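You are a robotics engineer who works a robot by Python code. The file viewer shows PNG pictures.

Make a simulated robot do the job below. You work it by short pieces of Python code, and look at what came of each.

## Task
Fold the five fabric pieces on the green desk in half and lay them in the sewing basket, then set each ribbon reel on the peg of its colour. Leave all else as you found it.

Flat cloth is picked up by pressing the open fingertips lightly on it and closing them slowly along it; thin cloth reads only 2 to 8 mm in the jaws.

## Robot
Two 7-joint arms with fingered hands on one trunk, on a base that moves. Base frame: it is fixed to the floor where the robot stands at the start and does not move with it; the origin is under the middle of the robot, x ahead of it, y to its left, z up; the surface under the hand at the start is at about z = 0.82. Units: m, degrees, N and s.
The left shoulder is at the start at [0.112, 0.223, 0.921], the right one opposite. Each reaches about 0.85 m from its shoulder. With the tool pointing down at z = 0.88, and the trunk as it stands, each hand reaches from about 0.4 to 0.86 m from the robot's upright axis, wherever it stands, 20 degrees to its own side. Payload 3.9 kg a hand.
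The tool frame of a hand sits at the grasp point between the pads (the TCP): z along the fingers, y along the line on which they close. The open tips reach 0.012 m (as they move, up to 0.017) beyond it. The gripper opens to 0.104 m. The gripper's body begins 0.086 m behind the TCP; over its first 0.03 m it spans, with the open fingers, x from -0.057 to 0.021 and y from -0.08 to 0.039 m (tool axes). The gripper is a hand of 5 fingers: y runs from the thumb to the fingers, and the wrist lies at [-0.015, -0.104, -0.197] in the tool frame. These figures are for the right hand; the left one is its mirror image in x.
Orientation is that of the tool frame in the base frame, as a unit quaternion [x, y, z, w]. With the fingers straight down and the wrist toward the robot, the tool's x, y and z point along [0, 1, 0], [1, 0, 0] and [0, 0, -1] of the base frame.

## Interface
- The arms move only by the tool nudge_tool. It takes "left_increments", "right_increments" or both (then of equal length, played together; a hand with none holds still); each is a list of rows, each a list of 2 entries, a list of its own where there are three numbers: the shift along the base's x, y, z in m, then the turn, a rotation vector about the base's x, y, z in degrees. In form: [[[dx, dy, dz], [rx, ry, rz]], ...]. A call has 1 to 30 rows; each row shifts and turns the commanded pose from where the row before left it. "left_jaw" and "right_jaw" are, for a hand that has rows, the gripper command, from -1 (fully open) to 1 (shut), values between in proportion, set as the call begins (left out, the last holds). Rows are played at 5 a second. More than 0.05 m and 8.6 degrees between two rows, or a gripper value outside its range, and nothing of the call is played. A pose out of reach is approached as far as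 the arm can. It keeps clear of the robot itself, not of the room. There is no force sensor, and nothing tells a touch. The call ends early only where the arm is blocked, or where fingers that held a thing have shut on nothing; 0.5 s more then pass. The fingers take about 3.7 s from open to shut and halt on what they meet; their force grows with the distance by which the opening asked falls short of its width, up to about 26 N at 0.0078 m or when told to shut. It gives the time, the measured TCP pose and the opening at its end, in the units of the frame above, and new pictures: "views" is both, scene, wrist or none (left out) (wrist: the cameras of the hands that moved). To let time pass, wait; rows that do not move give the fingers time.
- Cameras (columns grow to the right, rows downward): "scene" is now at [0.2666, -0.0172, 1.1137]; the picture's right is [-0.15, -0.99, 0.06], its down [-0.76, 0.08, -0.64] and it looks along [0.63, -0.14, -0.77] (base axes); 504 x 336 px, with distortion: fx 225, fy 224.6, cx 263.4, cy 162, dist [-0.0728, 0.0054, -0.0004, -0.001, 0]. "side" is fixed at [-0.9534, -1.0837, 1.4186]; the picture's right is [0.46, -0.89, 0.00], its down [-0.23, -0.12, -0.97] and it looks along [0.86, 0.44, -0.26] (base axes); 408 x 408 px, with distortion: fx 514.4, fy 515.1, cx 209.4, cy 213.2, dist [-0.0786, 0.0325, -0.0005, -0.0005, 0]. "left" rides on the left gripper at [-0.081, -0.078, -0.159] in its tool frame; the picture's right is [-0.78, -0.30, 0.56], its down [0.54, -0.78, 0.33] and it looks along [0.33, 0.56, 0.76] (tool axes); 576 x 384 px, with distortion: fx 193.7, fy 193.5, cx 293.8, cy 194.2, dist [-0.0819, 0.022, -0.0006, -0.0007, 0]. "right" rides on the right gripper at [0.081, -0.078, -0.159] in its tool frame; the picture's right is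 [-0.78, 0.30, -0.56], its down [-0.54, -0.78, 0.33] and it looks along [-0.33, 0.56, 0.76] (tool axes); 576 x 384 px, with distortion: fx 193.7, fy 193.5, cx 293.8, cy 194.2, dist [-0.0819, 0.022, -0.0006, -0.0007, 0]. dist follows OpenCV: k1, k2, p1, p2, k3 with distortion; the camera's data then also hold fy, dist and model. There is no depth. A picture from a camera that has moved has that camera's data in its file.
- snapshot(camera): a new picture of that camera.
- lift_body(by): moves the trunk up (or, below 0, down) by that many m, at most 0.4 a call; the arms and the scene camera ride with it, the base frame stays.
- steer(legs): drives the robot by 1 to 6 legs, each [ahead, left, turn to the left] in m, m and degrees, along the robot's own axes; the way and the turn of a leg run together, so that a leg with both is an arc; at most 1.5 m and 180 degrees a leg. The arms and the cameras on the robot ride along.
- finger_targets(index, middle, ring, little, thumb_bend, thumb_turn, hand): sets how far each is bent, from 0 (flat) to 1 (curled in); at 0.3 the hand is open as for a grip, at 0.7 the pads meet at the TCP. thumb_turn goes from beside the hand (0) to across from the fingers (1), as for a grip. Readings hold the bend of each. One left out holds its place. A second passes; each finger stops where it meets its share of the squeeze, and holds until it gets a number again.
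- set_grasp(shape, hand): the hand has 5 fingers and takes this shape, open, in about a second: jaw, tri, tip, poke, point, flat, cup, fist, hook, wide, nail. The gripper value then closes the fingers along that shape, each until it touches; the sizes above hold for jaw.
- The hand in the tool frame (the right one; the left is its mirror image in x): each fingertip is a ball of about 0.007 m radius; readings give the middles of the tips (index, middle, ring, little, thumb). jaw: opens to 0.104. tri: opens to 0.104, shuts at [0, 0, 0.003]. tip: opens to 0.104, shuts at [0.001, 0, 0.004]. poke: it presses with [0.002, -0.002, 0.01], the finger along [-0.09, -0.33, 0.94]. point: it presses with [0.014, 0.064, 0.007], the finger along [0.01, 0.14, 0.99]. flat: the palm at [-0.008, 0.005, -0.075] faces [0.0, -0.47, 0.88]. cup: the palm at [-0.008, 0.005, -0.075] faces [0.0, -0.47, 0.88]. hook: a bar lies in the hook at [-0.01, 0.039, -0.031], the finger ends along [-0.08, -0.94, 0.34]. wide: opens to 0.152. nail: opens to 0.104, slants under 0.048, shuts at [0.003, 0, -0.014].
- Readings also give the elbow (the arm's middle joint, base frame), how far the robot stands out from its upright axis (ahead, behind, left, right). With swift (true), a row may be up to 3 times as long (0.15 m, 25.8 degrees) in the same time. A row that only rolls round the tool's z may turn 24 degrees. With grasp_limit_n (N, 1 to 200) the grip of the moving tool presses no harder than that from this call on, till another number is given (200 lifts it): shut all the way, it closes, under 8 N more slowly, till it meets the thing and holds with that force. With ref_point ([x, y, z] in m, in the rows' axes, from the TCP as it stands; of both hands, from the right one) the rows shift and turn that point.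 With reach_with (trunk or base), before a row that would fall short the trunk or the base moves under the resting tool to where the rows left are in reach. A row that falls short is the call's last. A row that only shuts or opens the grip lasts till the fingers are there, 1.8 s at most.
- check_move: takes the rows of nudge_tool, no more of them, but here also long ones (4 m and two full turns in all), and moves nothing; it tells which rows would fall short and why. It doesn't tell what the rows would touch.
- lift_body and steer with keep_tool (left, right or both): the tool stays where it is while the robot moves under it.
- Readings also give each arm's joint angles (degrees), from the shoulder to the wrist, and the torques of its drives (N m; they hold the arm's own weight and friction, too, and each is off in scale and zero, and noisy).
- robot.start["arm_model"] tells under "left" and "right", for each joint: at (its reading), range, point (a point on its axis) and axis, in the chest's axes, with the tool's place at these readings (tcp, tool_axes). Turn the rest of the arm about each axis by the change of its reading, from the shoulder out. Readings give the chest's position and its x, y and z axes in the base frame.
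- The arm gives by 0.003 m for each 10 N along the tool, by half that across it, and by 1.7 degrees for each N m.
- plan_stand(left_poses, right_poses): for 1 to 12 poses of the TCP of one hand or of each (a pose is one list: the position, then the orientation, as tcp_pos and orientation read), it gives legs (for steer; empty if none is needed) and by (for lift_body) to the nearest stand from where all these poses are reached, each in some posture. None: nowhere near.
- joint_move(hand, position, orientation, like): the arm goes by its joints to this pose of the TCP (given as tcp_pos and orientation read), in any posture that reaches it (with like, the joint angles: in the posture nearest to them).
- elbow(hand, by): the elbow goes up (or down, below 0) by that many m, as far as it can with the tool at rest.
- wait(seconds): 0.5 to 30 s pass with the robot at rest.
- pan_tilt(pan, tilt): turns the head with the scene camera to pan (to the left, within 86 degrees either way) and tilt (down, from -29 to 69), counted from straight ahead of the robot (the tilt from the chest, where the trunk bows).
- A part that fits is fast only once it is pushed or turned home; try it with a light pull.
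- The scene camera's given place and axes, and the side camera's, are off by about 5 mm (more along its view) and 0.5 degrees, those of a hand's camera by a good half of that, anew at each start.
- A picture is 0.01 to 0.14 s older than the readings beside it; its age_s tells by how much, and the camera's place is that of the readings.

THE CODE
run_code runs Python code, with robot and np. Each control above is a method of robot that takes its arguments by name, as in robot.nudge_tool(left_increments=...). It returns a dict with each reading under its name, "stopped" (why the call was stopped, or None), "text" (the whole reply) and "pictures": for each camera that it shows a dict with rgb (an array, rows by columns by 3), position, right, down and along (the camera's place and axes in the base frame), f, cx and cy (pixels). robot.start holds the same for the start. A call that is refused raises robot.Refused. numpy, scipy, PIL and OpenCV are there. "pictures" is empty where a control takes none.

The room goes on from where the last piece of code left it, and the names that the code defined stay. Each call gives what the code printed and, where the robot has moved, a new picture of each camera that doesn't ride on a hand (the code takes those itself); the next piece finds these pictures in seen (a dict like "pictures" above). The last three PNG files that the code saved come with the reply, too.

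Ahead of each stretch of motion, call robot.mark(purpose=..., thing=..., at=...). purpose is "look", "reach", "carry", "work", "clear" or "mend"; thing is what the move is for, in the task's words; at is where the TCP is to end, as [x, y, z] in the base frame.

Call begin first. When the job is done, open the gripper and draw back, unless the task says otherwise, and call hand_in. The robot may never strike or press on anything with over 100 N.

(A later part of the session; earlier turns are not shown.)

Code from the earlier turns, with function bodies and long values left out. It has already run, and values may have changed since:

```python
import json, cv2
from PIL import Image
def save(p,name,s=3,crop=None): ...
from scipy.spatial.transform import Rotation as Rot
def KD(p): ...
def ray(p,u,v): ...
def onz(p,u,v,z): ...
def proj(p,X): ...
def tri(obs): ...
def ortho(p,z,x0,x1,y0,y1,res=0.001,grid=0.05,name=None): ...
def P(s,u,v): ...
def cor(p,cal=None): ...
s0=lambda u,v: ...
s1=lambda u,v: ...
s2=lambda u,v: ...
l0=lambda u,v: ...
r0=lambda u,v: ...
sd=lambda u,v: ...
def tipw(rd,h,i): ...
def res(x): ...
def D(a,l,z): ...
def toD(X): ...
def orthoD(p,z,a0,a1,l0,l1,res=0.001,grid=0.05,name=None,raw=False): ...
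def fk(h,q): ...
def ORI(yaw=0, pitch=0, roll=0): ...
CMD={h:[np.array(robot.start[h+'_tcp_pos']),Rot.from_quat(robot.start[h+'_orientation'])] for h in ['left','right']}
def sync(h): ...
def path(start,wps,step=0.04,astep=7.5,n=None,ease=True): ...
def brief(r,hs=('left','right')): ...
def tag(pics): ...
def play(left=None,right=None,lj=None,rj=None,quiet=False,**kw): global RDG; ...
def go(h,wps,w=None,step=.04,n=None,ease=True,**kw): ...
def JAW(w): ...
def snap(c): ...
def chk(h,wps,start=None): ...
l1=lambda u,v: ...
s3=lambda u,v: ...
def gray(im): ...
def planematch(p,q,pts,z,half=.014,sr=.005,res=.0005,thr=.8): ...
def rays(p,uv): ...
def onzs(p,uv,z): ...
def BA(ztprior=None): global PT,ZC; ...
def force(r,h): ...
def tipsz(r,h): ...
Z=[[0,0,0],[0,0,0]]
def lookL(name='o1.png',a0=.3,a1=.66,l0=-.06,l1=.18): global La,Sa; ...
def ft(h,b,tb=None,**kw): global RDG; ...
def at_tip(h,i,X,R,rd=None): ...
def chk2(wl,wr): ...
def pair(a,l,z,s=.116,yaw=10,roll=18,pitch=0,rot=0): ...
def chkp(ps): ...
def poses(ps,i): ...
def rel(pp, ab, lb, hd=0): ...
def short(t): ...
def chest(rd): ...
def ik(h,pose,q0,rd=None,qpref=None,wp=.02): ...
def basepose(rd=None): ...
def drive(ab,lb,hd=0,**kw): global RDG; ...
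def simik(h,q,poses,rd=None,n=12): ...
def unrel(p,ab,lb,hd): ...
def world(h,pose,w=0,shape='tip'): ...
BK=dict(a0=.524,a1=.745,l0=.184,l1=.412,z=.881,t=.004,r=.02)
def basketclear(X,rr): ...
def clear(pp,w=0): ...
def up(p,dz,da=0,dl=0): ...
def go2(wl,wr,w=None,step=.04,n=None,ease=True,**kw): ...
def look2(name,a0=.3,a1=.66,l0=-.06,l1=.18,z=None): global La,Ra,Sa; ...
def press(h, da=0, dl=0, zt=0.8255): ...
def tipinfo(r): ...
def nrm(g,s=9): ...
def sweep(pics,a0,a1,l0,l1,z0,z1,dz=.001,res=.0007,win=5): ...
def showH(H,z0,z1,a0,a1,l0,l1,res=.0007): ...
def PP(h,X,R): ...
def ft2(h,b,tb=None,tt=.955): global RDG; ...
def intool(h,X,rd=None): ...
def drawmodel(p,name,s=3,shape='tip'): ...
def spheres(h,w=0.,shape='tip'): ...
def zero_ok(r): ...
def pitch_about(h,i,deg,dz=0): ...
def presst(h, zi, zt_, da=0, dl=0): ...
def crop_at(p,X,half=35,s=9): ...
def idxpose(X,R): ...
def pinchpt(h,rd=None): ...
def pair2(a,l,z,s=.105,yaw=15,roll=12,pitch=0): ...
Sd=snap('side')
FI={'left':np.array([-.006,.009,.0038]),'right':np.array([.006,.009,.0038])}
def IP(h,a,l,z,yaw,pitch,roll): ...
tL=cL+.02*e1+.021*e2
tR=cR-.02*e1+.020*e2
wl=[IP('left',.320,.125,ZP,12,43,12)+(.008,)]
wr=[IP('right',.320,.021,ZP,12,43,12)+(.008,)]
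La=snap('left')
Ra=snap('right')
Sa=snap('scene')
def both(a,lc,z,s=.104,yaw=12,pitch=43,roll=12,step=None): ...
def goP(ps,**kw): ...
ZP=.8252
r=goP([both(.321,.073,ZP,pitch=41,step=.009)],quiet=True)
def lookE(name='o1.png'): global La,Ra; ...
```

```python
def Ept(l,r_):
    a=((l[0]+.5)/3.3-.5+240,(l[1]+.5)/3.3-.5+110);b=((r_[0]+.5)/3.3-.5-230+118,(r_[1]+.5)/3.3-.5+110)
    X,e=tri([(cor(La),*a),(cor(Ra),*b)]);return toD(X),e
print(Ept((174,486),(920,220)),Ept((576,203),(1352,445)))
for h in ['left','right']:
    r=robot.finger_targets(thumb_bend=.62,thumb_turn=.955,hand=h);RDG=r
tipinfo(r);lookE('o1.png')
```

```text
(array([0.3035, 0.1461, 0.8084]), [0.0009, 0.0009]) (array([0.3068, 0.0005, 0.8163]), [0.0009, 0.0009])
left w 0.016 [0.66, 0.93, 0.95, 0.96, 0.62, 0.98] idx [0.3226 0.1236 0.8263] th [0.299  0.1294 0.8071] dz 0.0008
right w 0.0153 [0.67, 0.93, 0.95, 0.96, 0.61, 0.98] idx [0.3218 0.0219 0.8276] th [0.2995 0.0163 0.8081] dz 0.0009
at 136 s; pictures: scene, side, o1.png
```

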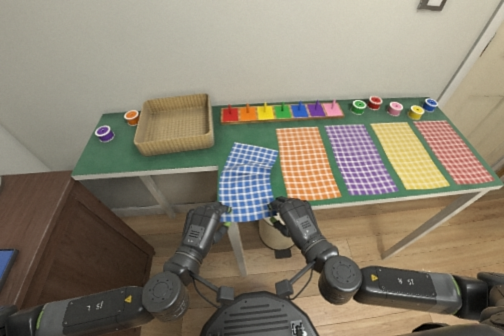

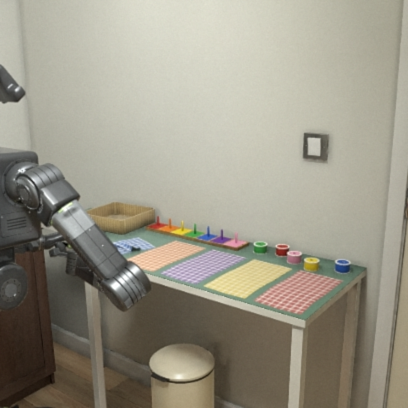

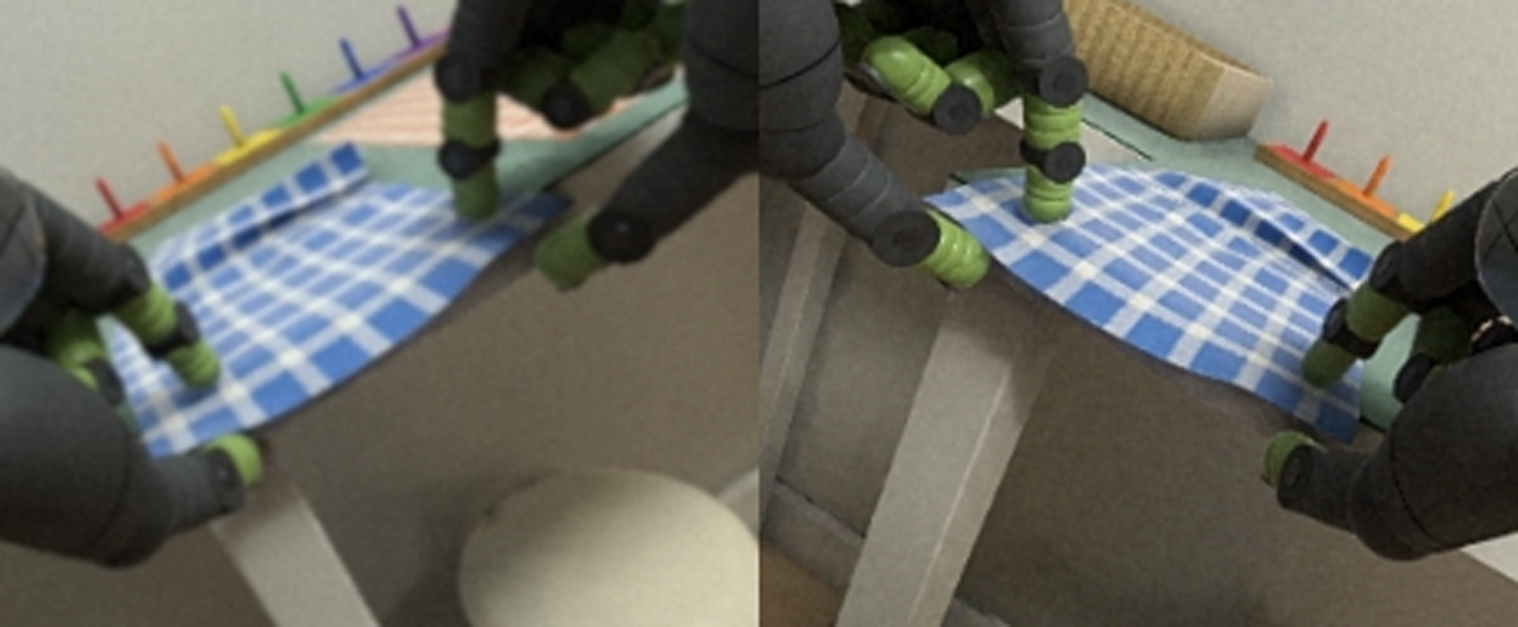

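```python
for h in ['left','right']:
    r=robot.finger_targets(thumb_bend=.80,thumb_turn=.955,hand=h);RDG=r
tipinfo(r);print(r['left_fingertips'],r['right_fingertips']);lookE('o1.png')
robot.mark(purpose='work',thing='blue fabric piece',at=D(.33,.125,.87).tolist())
r=goP([both(.325,.073,.865,pitch=41,step=.012)],quiet=True);tipinfo(r);zero_ok(r)
lookE('o2.png')
```

```text
left w 0.0 [0.62, 0.93, 0.95, 0.96, 0.74, 0.99] idx [0.3253 0.1228 0.8288] th [0.313  0.125  0.8272] dz 0.0005
right w 0.0 [0.62, 0.93, 0.95, 0.96, 0.75, 0.99] idx [0.3266 0.0223 0.829 ] th [0.313  0.0195 0.8268] dz 0.0006
[[-0.0063, 0.0149, 0.005], [0.0084, -0.0039, -0.0466], [0.0247, -0.0075, -0.0561], [0.036, -0.0078, -0.0617], [-0.0082, 0.0044, -0.0018]] [[0.0057, 0.0157, 0.0055], [-0.0093, -0.0038, -0.0466], [-0.0249, -0.0072, -0.0552], [-0.0361, -0.0076, -0.0617], [0.0073, 0.0038, -0.0018]]
left w 0.0 [0.62, 0.93, 0.95, 0.96, 0.74, 0.99] idx [0.329  0.1234 0.8687] th [0.3167 0.1256 0.8671] dz 0.0006
right w 0.0 [0.62, 0.93, 0.95, 0.96, 0.75, 0.99] idx [0.3304 0.0222 0.8696] th [0.3168 0.0194 0.8674] dz 0.0014
at 140 s; pictures: scene, side, o1.png, o2.png
```

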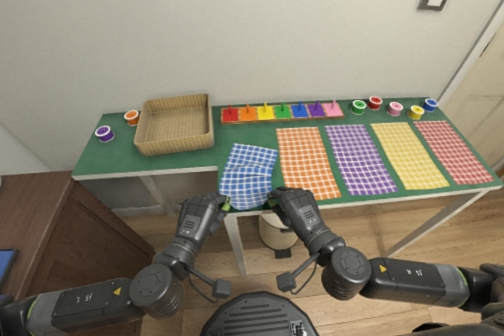

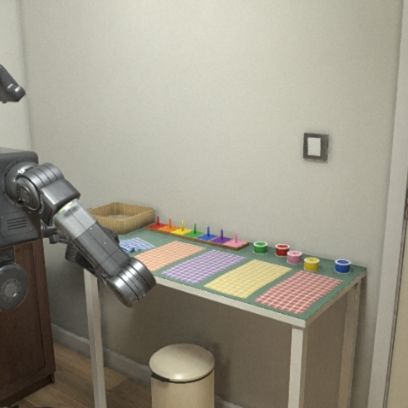

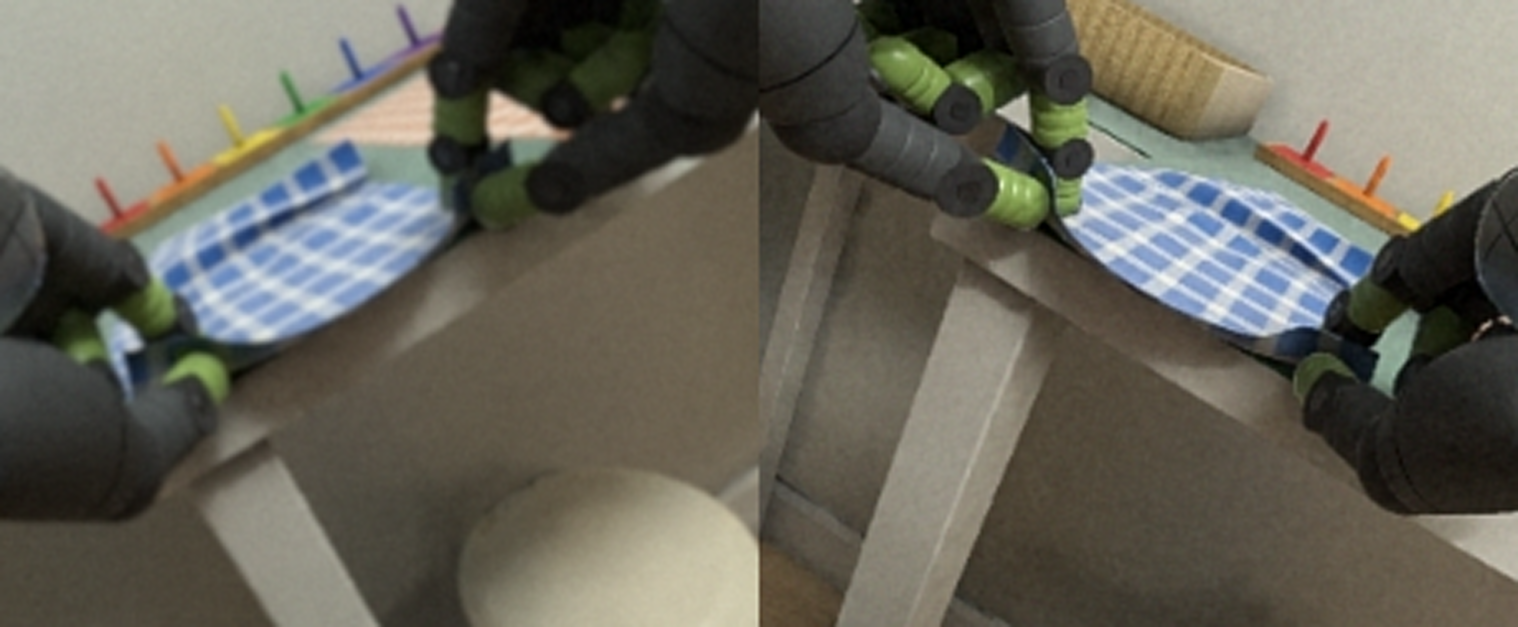

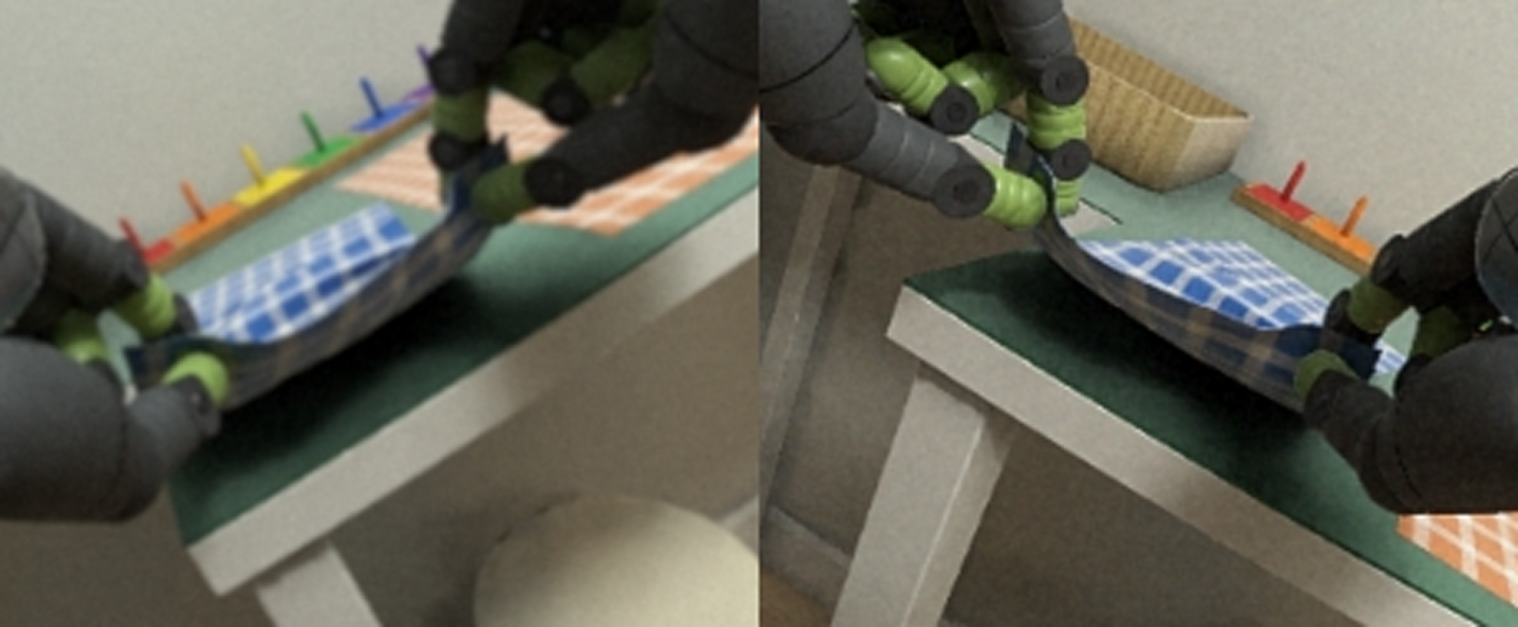

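```python
PO={h:(np.array(RDG[h+'_fingertips'][0])+np.array(RDG[h+'_fingertips'][4]))/2 for h in ['left','right']};print(PO)
def hold(a,lc,z,s=.106,yaw=12,pitch=41,roll=12,step=None,rot=0):
    t=() if step is None else (step,);o=[]
    for h,sg in [('left',1),('right',-1)]:
        R=Rot.from_euler('z',rot,degrees=True)*ORI(-sg*yaw,pitch,-sg*roll);c,s_=np.cos(np.radians(rot)),np.sin(np.radians(rot))
        o.append((D(a-sg*s/2*s_,lc+sg*s/2*c,z)-R.apply(PO[h]),R)+t)
    return tuple(o)
ps=[hold(.37,.071,.97,pitch=35,step=.03),hold(.44,.068,1.105,pitch=25,step=.03)]
print(short(chkp(ps)),clear(ps[-1]))
robot.mark(purpose='work',thing='blue fabric piece',at=ps[-1][0][0].tolist())
r=goP(ps);zero_ok(r)
def look3(name='o1.png',sdbox=(60,120,260,300),scbox=(150,60,350,240)):
    global La,Ra,Sa,Sd
    La=snap('left');Ra=snap('right');Sa=snap('scene');Sd=snap('side')
    f=lambda im,w,h:cv2.resize(np.ascontiguousarray(im),(w,h),interpolation=cv2.INTER_CUBIC)
    c=lambda p,b:p['rgb'][b[1]:b[3],b[0]:b[2]]
    Image.fromarray(np.vstack([np.hstack([f(La['rgb'][64:,190:],720,597),f(Ra['rgb'][64:,:386],720,597)]),np.hstack([f(c(Sa,scbox),720,648),f(c(Sd,sdbox),720,648)])])).save(name)
look3()
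```

```text
{'left': array([-0.0073,  0.0097,  0.0016]), 'right': array([0.0065, 0.0097, 0.0018])}
right hand would fall short: row 1, 2 (row 1: joint 4 at its end (1 is at the shoulder); short by 0.048 m and 3.0 degrees) hands 0.058 (23, 23) basket L 0.245(0) R 0.293(5) low 1.097 wall 0.303
left t 143.7 desk [0.3467 0.1325 0.9301] err [-0.0848  0.0162 -0.1709] rot [ -4.2 -11.5  -0.2] w 0.0 q [37.1, 44.2, -69.9, 143.4, -18.8, -70.2, 76.6] elb [0.13 0.52 0.95]
right t 143.7 desk [0.3441 0.0109 0.9197] err [-0.0866  0.0184 -0.1816] rot [  0.5 -12.8  -0. ] w 0.0 q [30.4, 49.2, -65.4, 143.9, -21.3, -64.3, 77.5] elb [ 0.1  -0.38  0.95]
!! LARGE DEVIATION left [-0.0848  0.0162 -0.1709]
at 144 s; pictures: scene, side, o1.png
```

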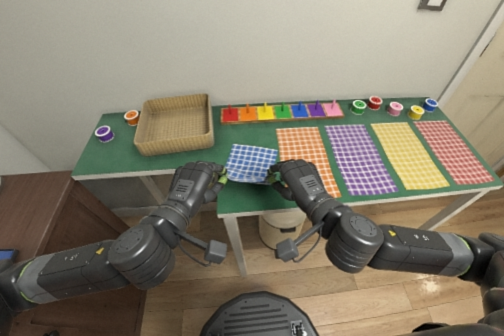

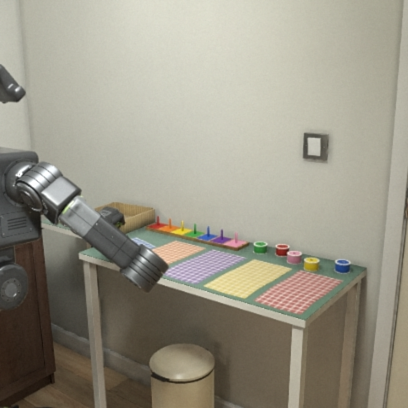

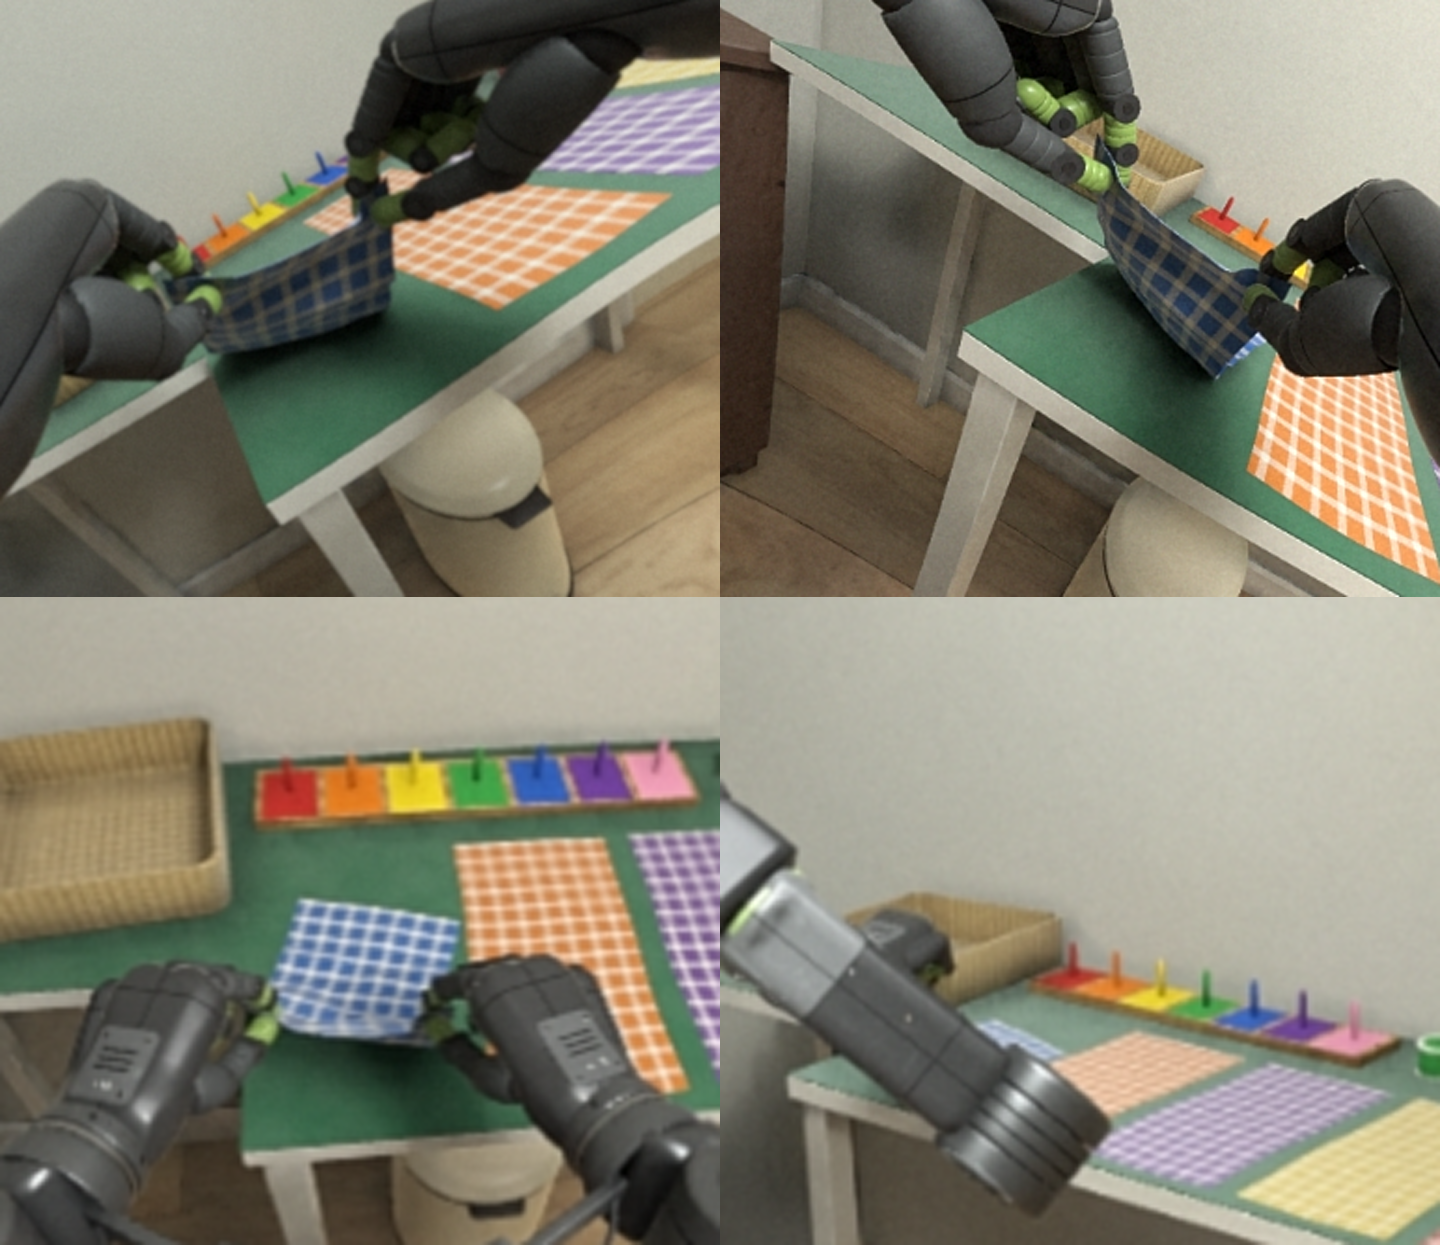

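```python
print([l for l in r['text'].split('\n') if 'short' in l or 'row' in l])
sync('left');sync('right')
_play=play
def play(left=None,right=None,**kw):
    n=max(len(left or []),len(right or []))
    if n<=30:
        a={h+'_increments':rows+[Z]*(n-len(rows)) for h,rows in [('left',left),('right',right)] if rows is not None}
        t=robot.check_move(**a)['text']
        if 'fall short' in t: print('NOT PLAYED:',short(t));raise RuntimeError('would fall short')
    return _play(left=left,right=right,**kw)
o1=orthoD(Sa,ZC,.27,.6,-.06,.18,res=.0005)
robot.mark(purpose='work',thing='blue fabric piece',at=D(.26,.13,.93).tolist())
r=drive(-.13,.08,0)
print(pinchpt('left'),pinchpt('right'))
look3();o2=orthoD(Sa,ZC,.27,.6,-.06,.18,res=.0005);Image.fromarray(np.hstack([o1,o2,orthoD(Sd,ZC,.27,.6,-.06,.18,res=.0005)])).save('o2.png')
```

```text
['right hand out of reach, approached as far as the arm can: row 3 (row 3: joint 4 at its end (1 is at the shoulder); short by 0.011 m and 1.0 degrees)']
base [-0.1312  0.0842  0.    ] None t 145.5
[0.2613 0.1186 0.9361] [0.259  0.0143 0.9255]
at 146 s; pictures: scene, side, o1.png, o2.png
```

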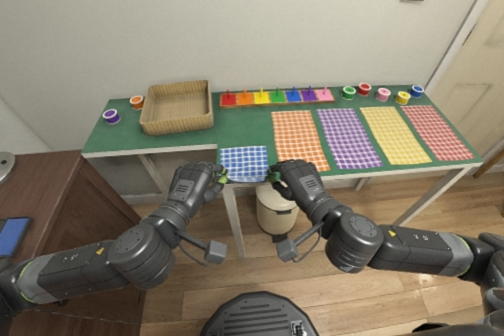

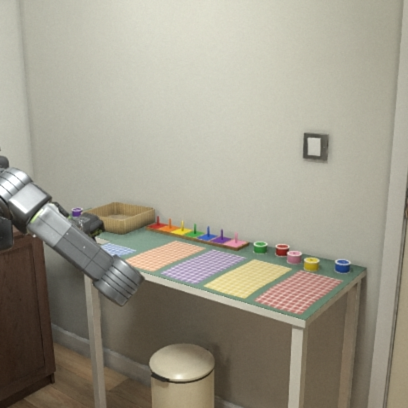

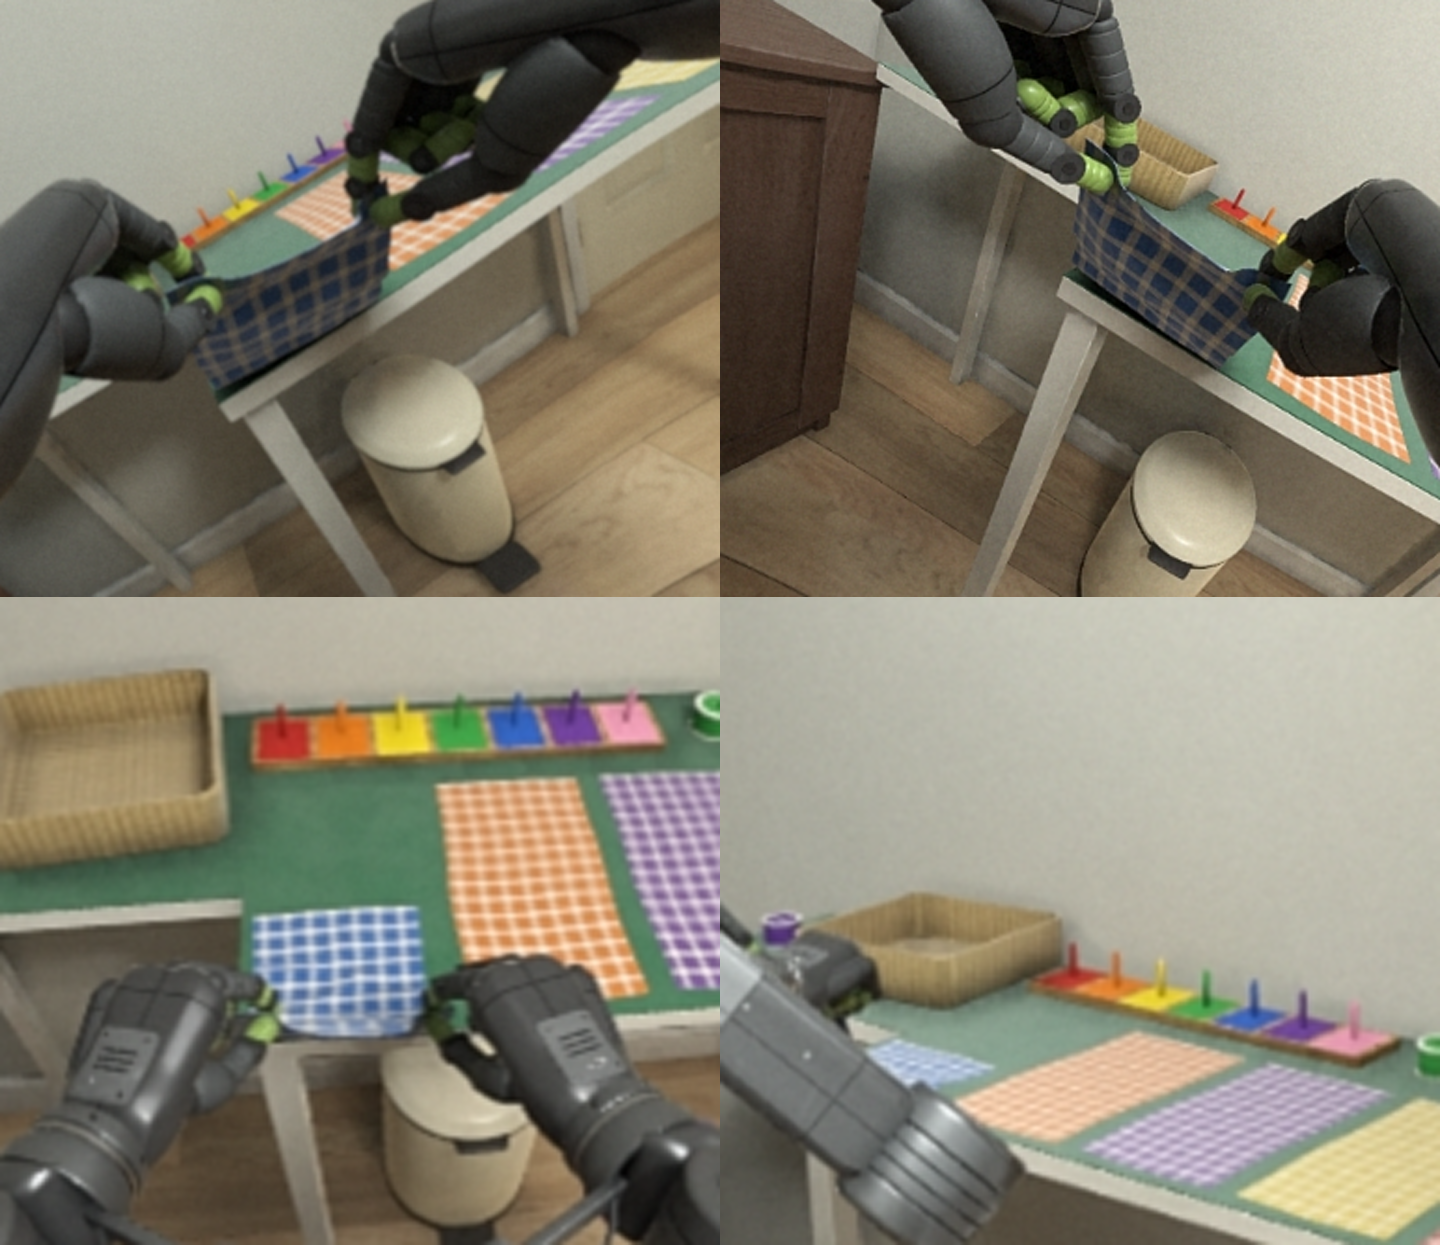

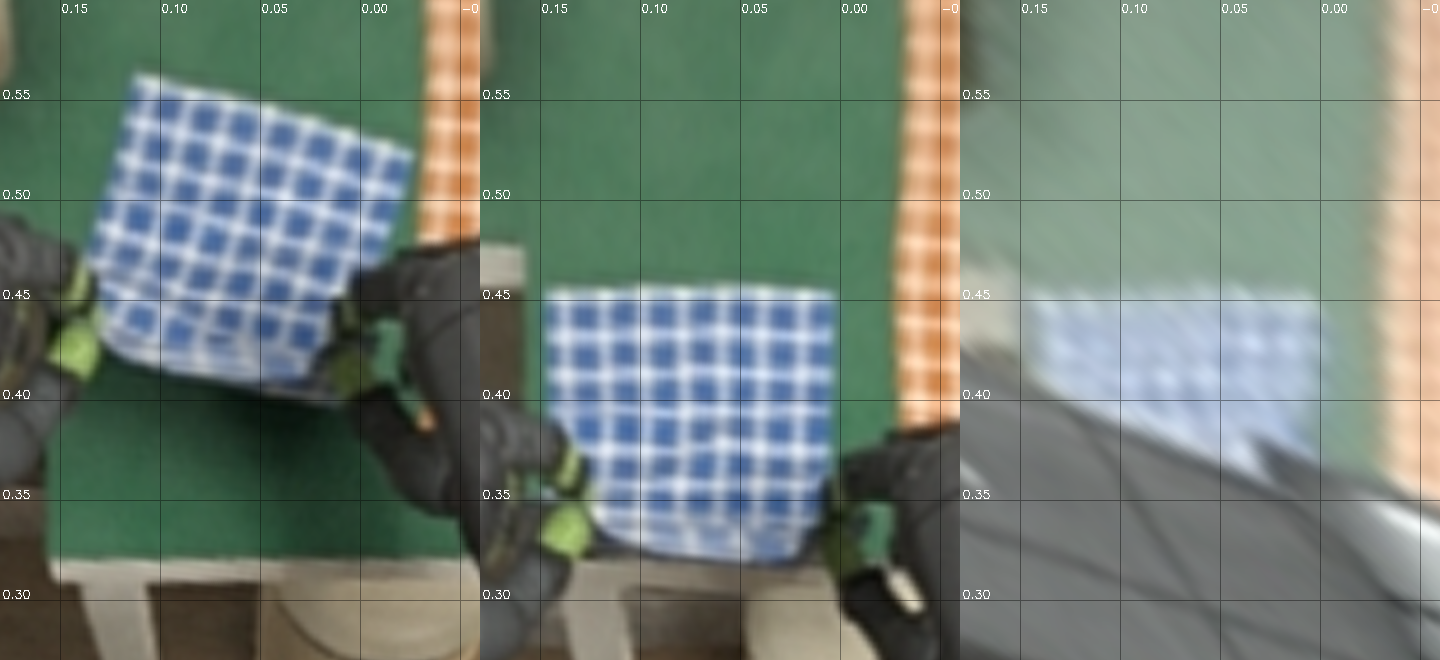

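```python
r=goP([hold(.243,.072,.93,pitch=30,yaw=15,step=.012)],quiet=True);zero_ok(r)
Sa=snap('scene')
def farend(p,lc,a0=.38,a1=.52,z=None):
    im=orthoD(p,z or ZC,a0,a1,lc-.1,lc+.1,.0005,0).astype(float)
    g=(im[...,1]-im[...,0]>18)&(im[...,1]-im[...,2]>5)
    out=[]
    for dl in (.05,0,-.05):
        c=int((.1-dl)/.0005);col=g[:,c-10:c+10].mean(1);out.append(round(a1-np.argmax(col<.5)*.0005,4))
    return out
print('far end',farend(Sa,.075))
ps=[hold(.305,.075,.928,pitch=24,yaw=16,step=.025),hold(.365,.075,.895,pitch=14,yaw=16,roll=11,step=.025),hold(.400,.075,.856,pitch=4,yaw=17,roll=11,step=.018)]
print(clear(ps[-1],.02))
robot.mark(purpose='work',thing='blue fabric piece',at=ps[-1][0][0].tolist())
r=goP(ps,quiet=True);zero_ok(r);print(pinchpt('left'),pinchpt('right'))
look2('o1.png',.26,.5)
```

```text
NOT PLAYED: left hand would fall short: row 2, 3 (row 2: joint 4 at its end (1 is at the shoulder); short by 0.012 m and 4.0 degrees) | right hand would fall short: row 1, 2, 3 (row 1: joint 4 at its end (1 is at the shoulder); short by 0.005 m and 2.0 degrees) | left fingertips at the last pose, as now bent (b
Traceback (most recent call last):
  File "code63", line 1, in <module>
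    r=goP([hold(.243,.072,.93,pitch=30,yaw=15,step=.012)],quiet=True);zero_ok(r)
  File "code58", line 6, in goP
    def goP(ps,**kw): return go2([p[0] for p in ps],[p[1] for p in ps],**kw)
                             ~~~^^^^^^^^^^^^^^^^^^^^^^^^^^^^^^^^^^^^^^^^^^^^
  File "code34", line 11, in go2
    return play(left=a,right=b,lj=j,rj=j,**kw)
  File "code62", line 9, in play
    if 'fall short' in t: print('NOT PLAYED:',short(t));raise RuntimeError('would fall short')
                                                        ^^^^^^^^^^^^^^^^^^^^^^^^^^^^^^^^^^^^^^
RuntimeError: would fall short
at 148 s; pictures: scene, side
```

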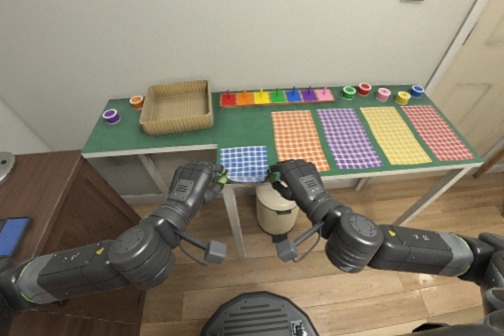

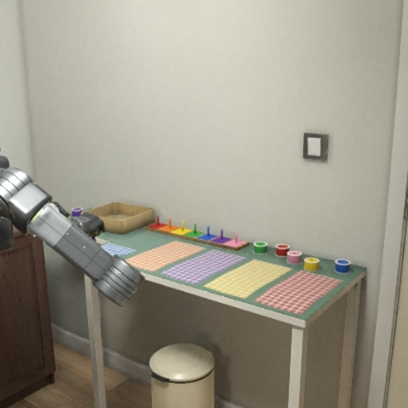

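```python
r=drive(-.149,.084,0)
Sa=snap('scene')
def farend(p,lc,a0=.38,a1=.52,z=None):
    im=orthoD(p,z or ZC,a0,a1,lc-.1,lc+.1,.0005,0).astype(float)
    g=(im[...,1]-im[...,0]>18)&(im[...,1]-im[...,2]>5)
    out=[]
    for dl in (.05,0,-.05):
        c=int((.1-dl)/.0005);col=g[:,c-10:c+10].mean(1);out.append(round(a1-np.argmax(col<.5)*.0005,4))
    return out
print('far end',farend(Sa,.075))
ps=[hold(.305,.075,.925,pitch=27,yaw=15,step=.025),hold(.365,.075,.895,pitch=15,yaw=16,roll=11,step=.025),hold(.400,.075,.856,pitch=4,yaw=17,roll=11,step=.018)]
print(clear(ps[-1],.02))
robot.mark(purpose='work',thing='blue fabric piece',at=ps[-1][0][0].tolist())
r=goP(ps,quiet=True);zero_ok(r);print(pinchpt('left'),pinchpt('right'))
look2('o1.png',.26,.5)
```

```text
base [-0.1458  0.0797  0.    ] None t 152.5
far end [np.float64(0.4425), np.float64(0.4435), np.float64(0.443)]
hands 0.049 (23, 23) basket L 0.096(13) R 0.189(7) low 0.857 wall 0.323
[0.4006 0.1278 0.8549] [0.3999 0.0217 0.856 ]
at 155 s; pictures: scene, side, o1.png
```

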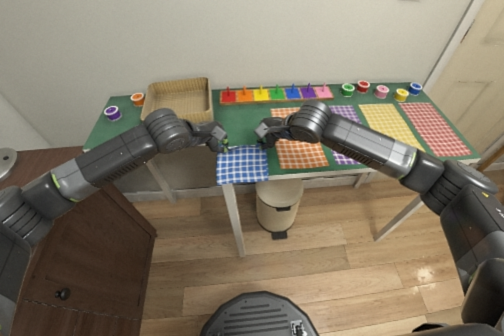

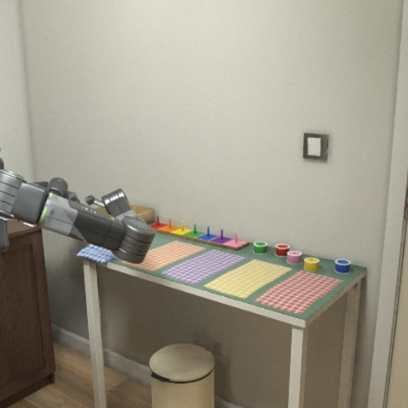

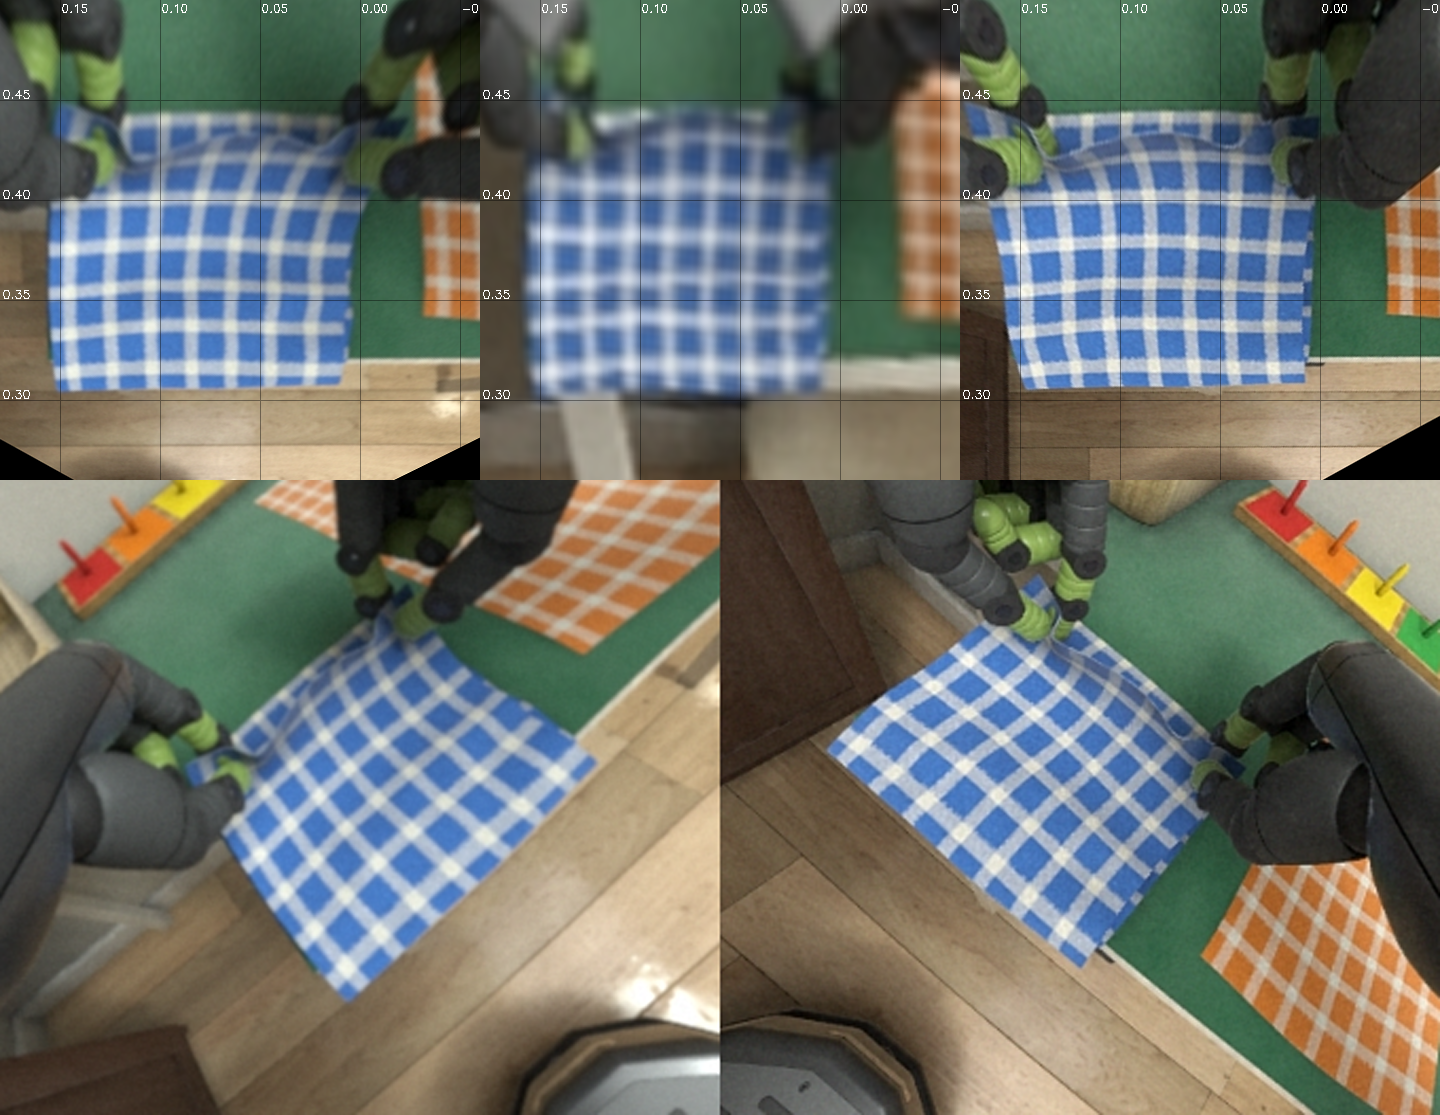

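```python
ps=[hold(.421,.073,.837,pitch=-10,yaw=17,roll=12,step=.012)];print(clear(ps[-1],.03))
robot.mark(purpose='work',thing='blue fabric piece',at=ps[-1][0][0].tolist())
r=goP(ps,quiet=True);zero_ok(r);tipinfo(r)
robot.mark(purpose='clear',thing='blue fabric piece',at=ps[-1][0][0].tolist())
r=play(left=[Z]*5,right=[Z]*5,lj=JAW(.034),rj=JAW(.034),quiet=True);tipinfo(r)
look2('o1.png',.26,.5)
```

```text
hands 0.028 (23, 23) basket L 0.058(15) R 0.173(7) low 0.844 wall 0.288
left w 0.0 [0.62, 0.93, 0.95, 0.96, 0.75, 0.99] idx [0.4252 0.1244 0.8308] th [0.4164 0.1267 0.841 ] dz -0.0007
right w 0.0 [0.62, 0.93, 0.95, 0.96, 0.75, 0.99] idx [0.4258 0.021  0.8319] th [0.4166 0.0189 0.8417] dz -0.0003
left w 0.032 [0.56, 0.93, 0.95, 0.96, 0.57, 1.0] idx [0.4356 0.1281 0.8303] th [0.3899 0.142  0.8399] dz -0.0005
right w 0.0337 [0.56, 0.93, 0.95, 0.96, 0.57, 1.0] idx [0.4357 0.018  0.8298] th [0.3905 0.003  0.8405] dz -0.0008
at 158 s; pictures: scene, side, o1.png
```

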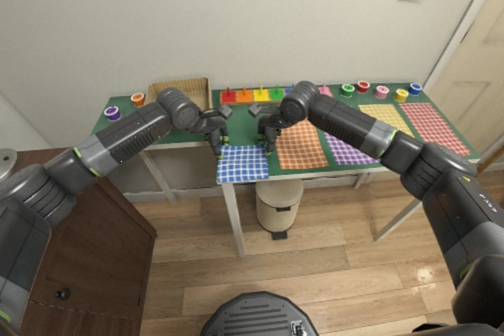

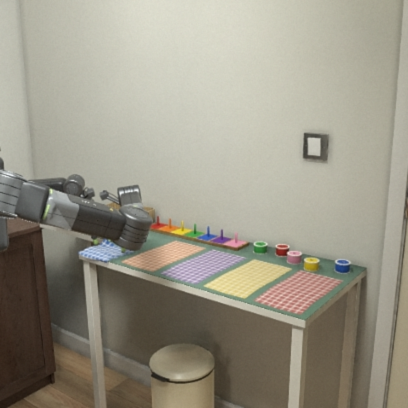

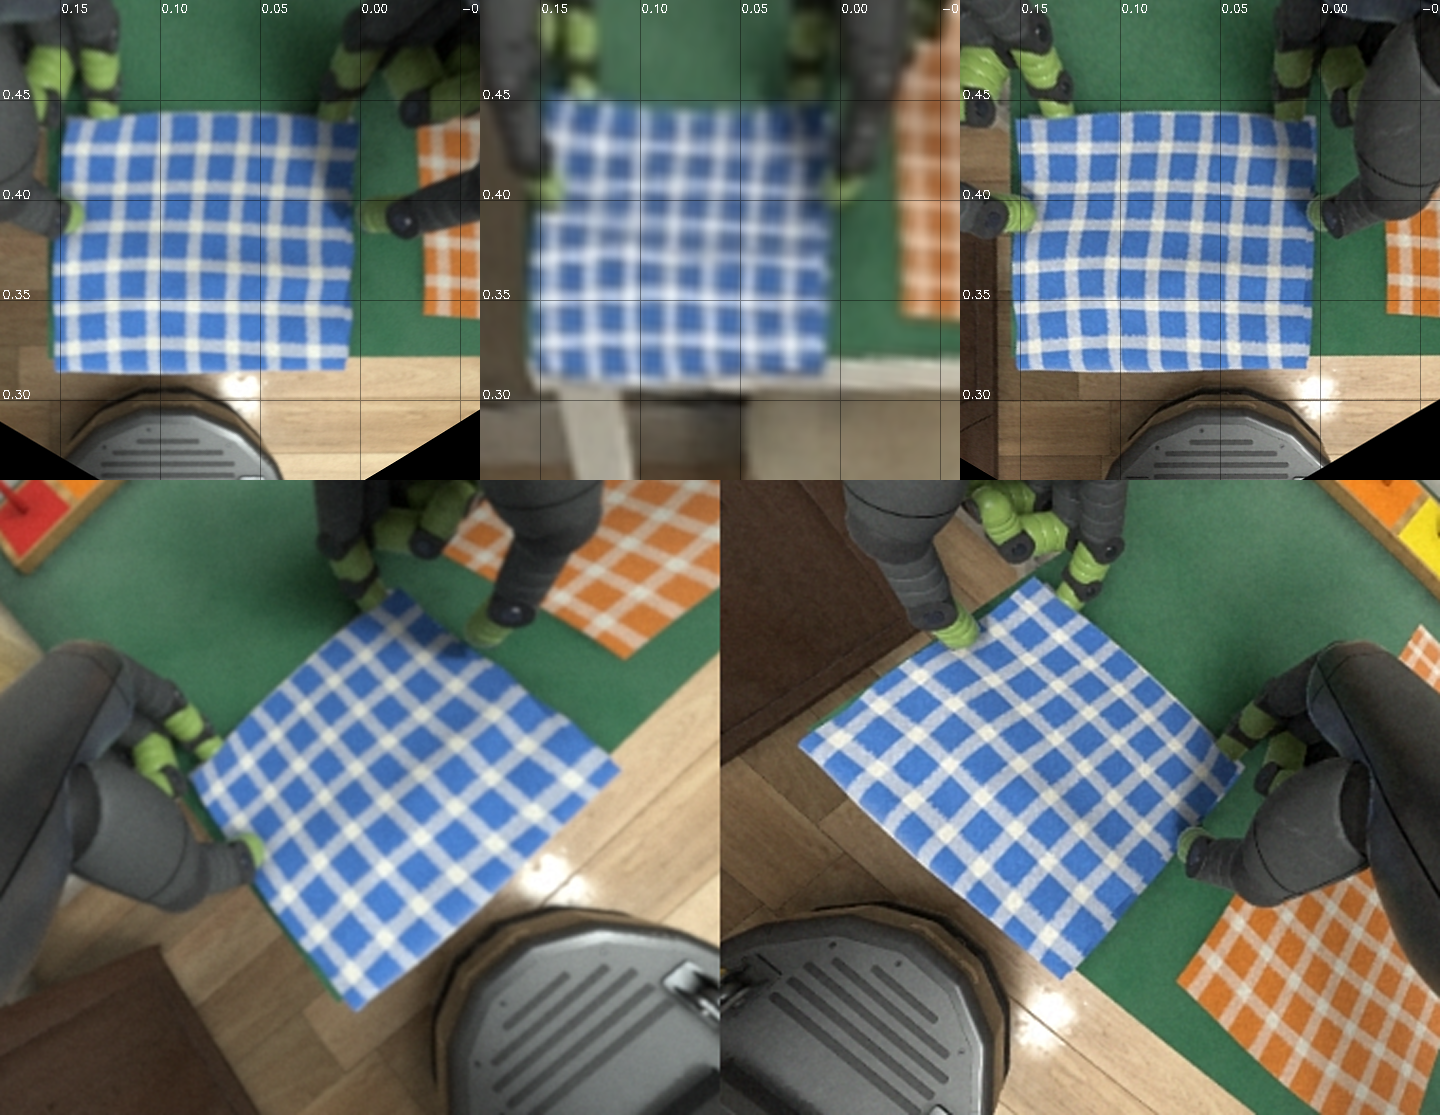

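```python
def tips2(a,lc,z,w,s=.104,yaw=12,pitch=41,roll=12,step=None):
    # 'tip' shape, opening w: poses that put the index tips at (a, lc +- s/2, z)
    t=() if step is None else (step,);o=[]
    for sg in (1,-1):
        R=ORI(-sg*yaw,pitch,-sg*roll);o.append((D(a,lc+sg*s/2,z)-R.apply([0,w/2+.007,.0035]),R)+t)
    return tuple(o)
robot.mark(purpose='clear',thing='blue fabric piece',at=D(.43,.135,.87).tolist())
c0=(up(CMD['left'],.003,.010,-.001)+(.008,),up(CMD['right'],.003,.010,.001)+(.008,))
c1=(up(CMD['left'],.035,.012,0)+(.02,),up(CMD['right'],.035,.012,0)+(.02,))
r=goP([c0,c1],w=.05,quiet=True)
robot.mark(purpose='reach',thing='blue fabric piece',at=D(.315,.13,.82).tolist())
ps=[tips2(.385,.078,.905,.05,pitch=22,yaw=15),tips2(.338,.078,.875,.05),tips2(.336,.078,.85,.05,step=.02)]
r=goP(ps,quiet=True);zero_ok(r);tipinfo(r)
lookE('o1.png');Sa=snap('scene');orthoD(Sa,ZC+.004,.26,.5,-.06,.18,res=.0004,name='o2.png')
```

```text
left w 0.0473 [0.5, 0.93, 0.95, 0.96, 0.52, 1.0] idx [0.3357 0.1298 0.8495] th [0.2867 0.1399 0.8076] dz 0.0
right w 0.0483 [0.5, 0.93, 0.95, 0.96, 0.51, 1.0] idx [0.3361 0.0256 0.8497] th [0.2883 0.0148 0.8075] dz -0.0002
at 163 s; pictures: scene, side, o1.png, o2.png
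```

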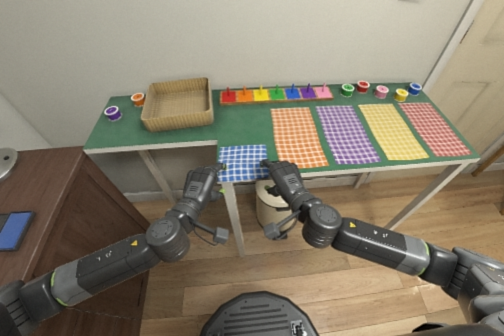

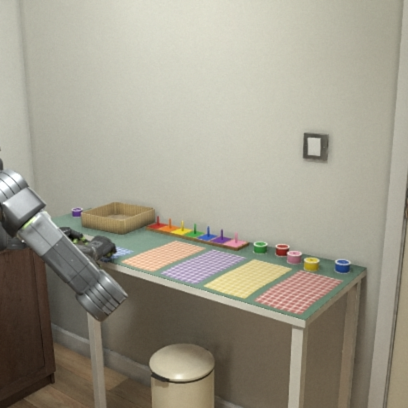

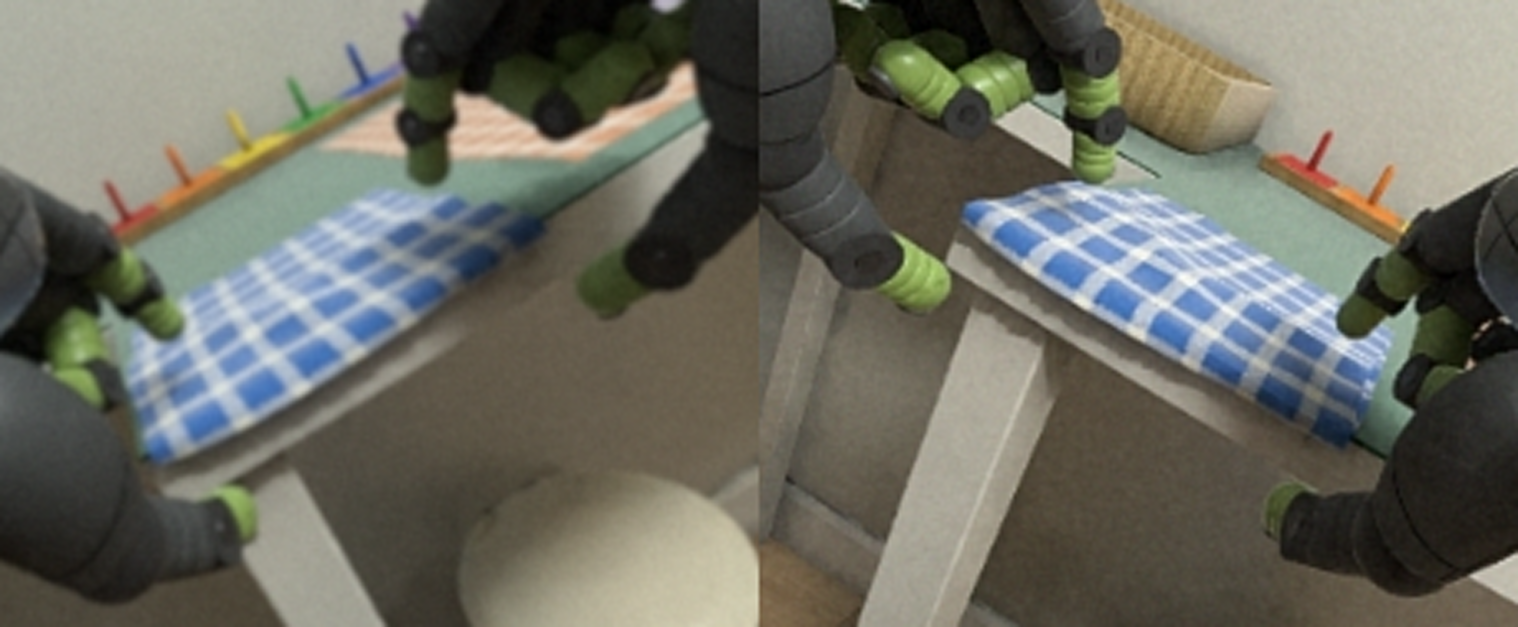

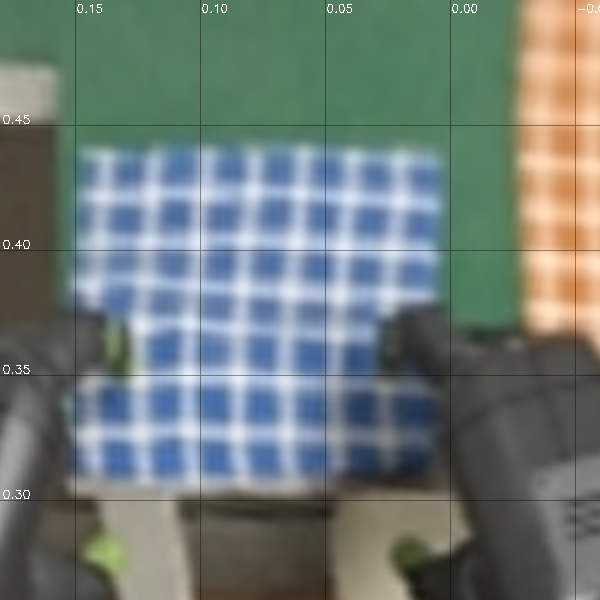

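```python
names=['save','P','snap','orthoD','look2','look3','lookE','farend','ORI','sync','path','play','go','go2','goP','JAW','up','PP','IP','both','tips2','hold','pair','pair2','tipw','tipinfo','pinchpt','zero_ok','ft2','brief','chk','chkp','simik','clear','drive','basepose','D','toD']
print(BK,PO,FI)
Sa=snap('scene');save(Sa,'s0.png',3)
lookE('o1.png')
orthoD(Sa,.88,.45,.82,.1,.5,.0005,.02,'o2.png')
tipinfo(RDG)
```

```text
{'a0': 0.535, 'a1': 0.757, 'l0': 0.184, 'l1': 0.412, 'z': 0.881, 't': 0.004, 'r': 0.02} {'left': array([-0.0073,  0.0097,  0.0016]), 'right': array([0.0065, 0.0097, 0.0018])} {'left': array([-0.006 ,  0.009 ,  0.0038]), 'right': array([0.006 , 0.009 , 0.0038])}
left w 0.0473 [0.5, 0.93, 0.95, 0.96, 0.52, 1.0] idx [0.3357 0.1298 0.8495] th [0.2867 0.1399 0.8076] dz 0.0
right w 0.0483 [0.5, 0.93, 0.95, 0.96, 0.51, 1.0] idx [0.3361 0.0256 0.8497] th [0.2883 0.0148 0.8075] dz -0.0002
at 163 s; pictures: s0.png, o1.png, o2.png
```

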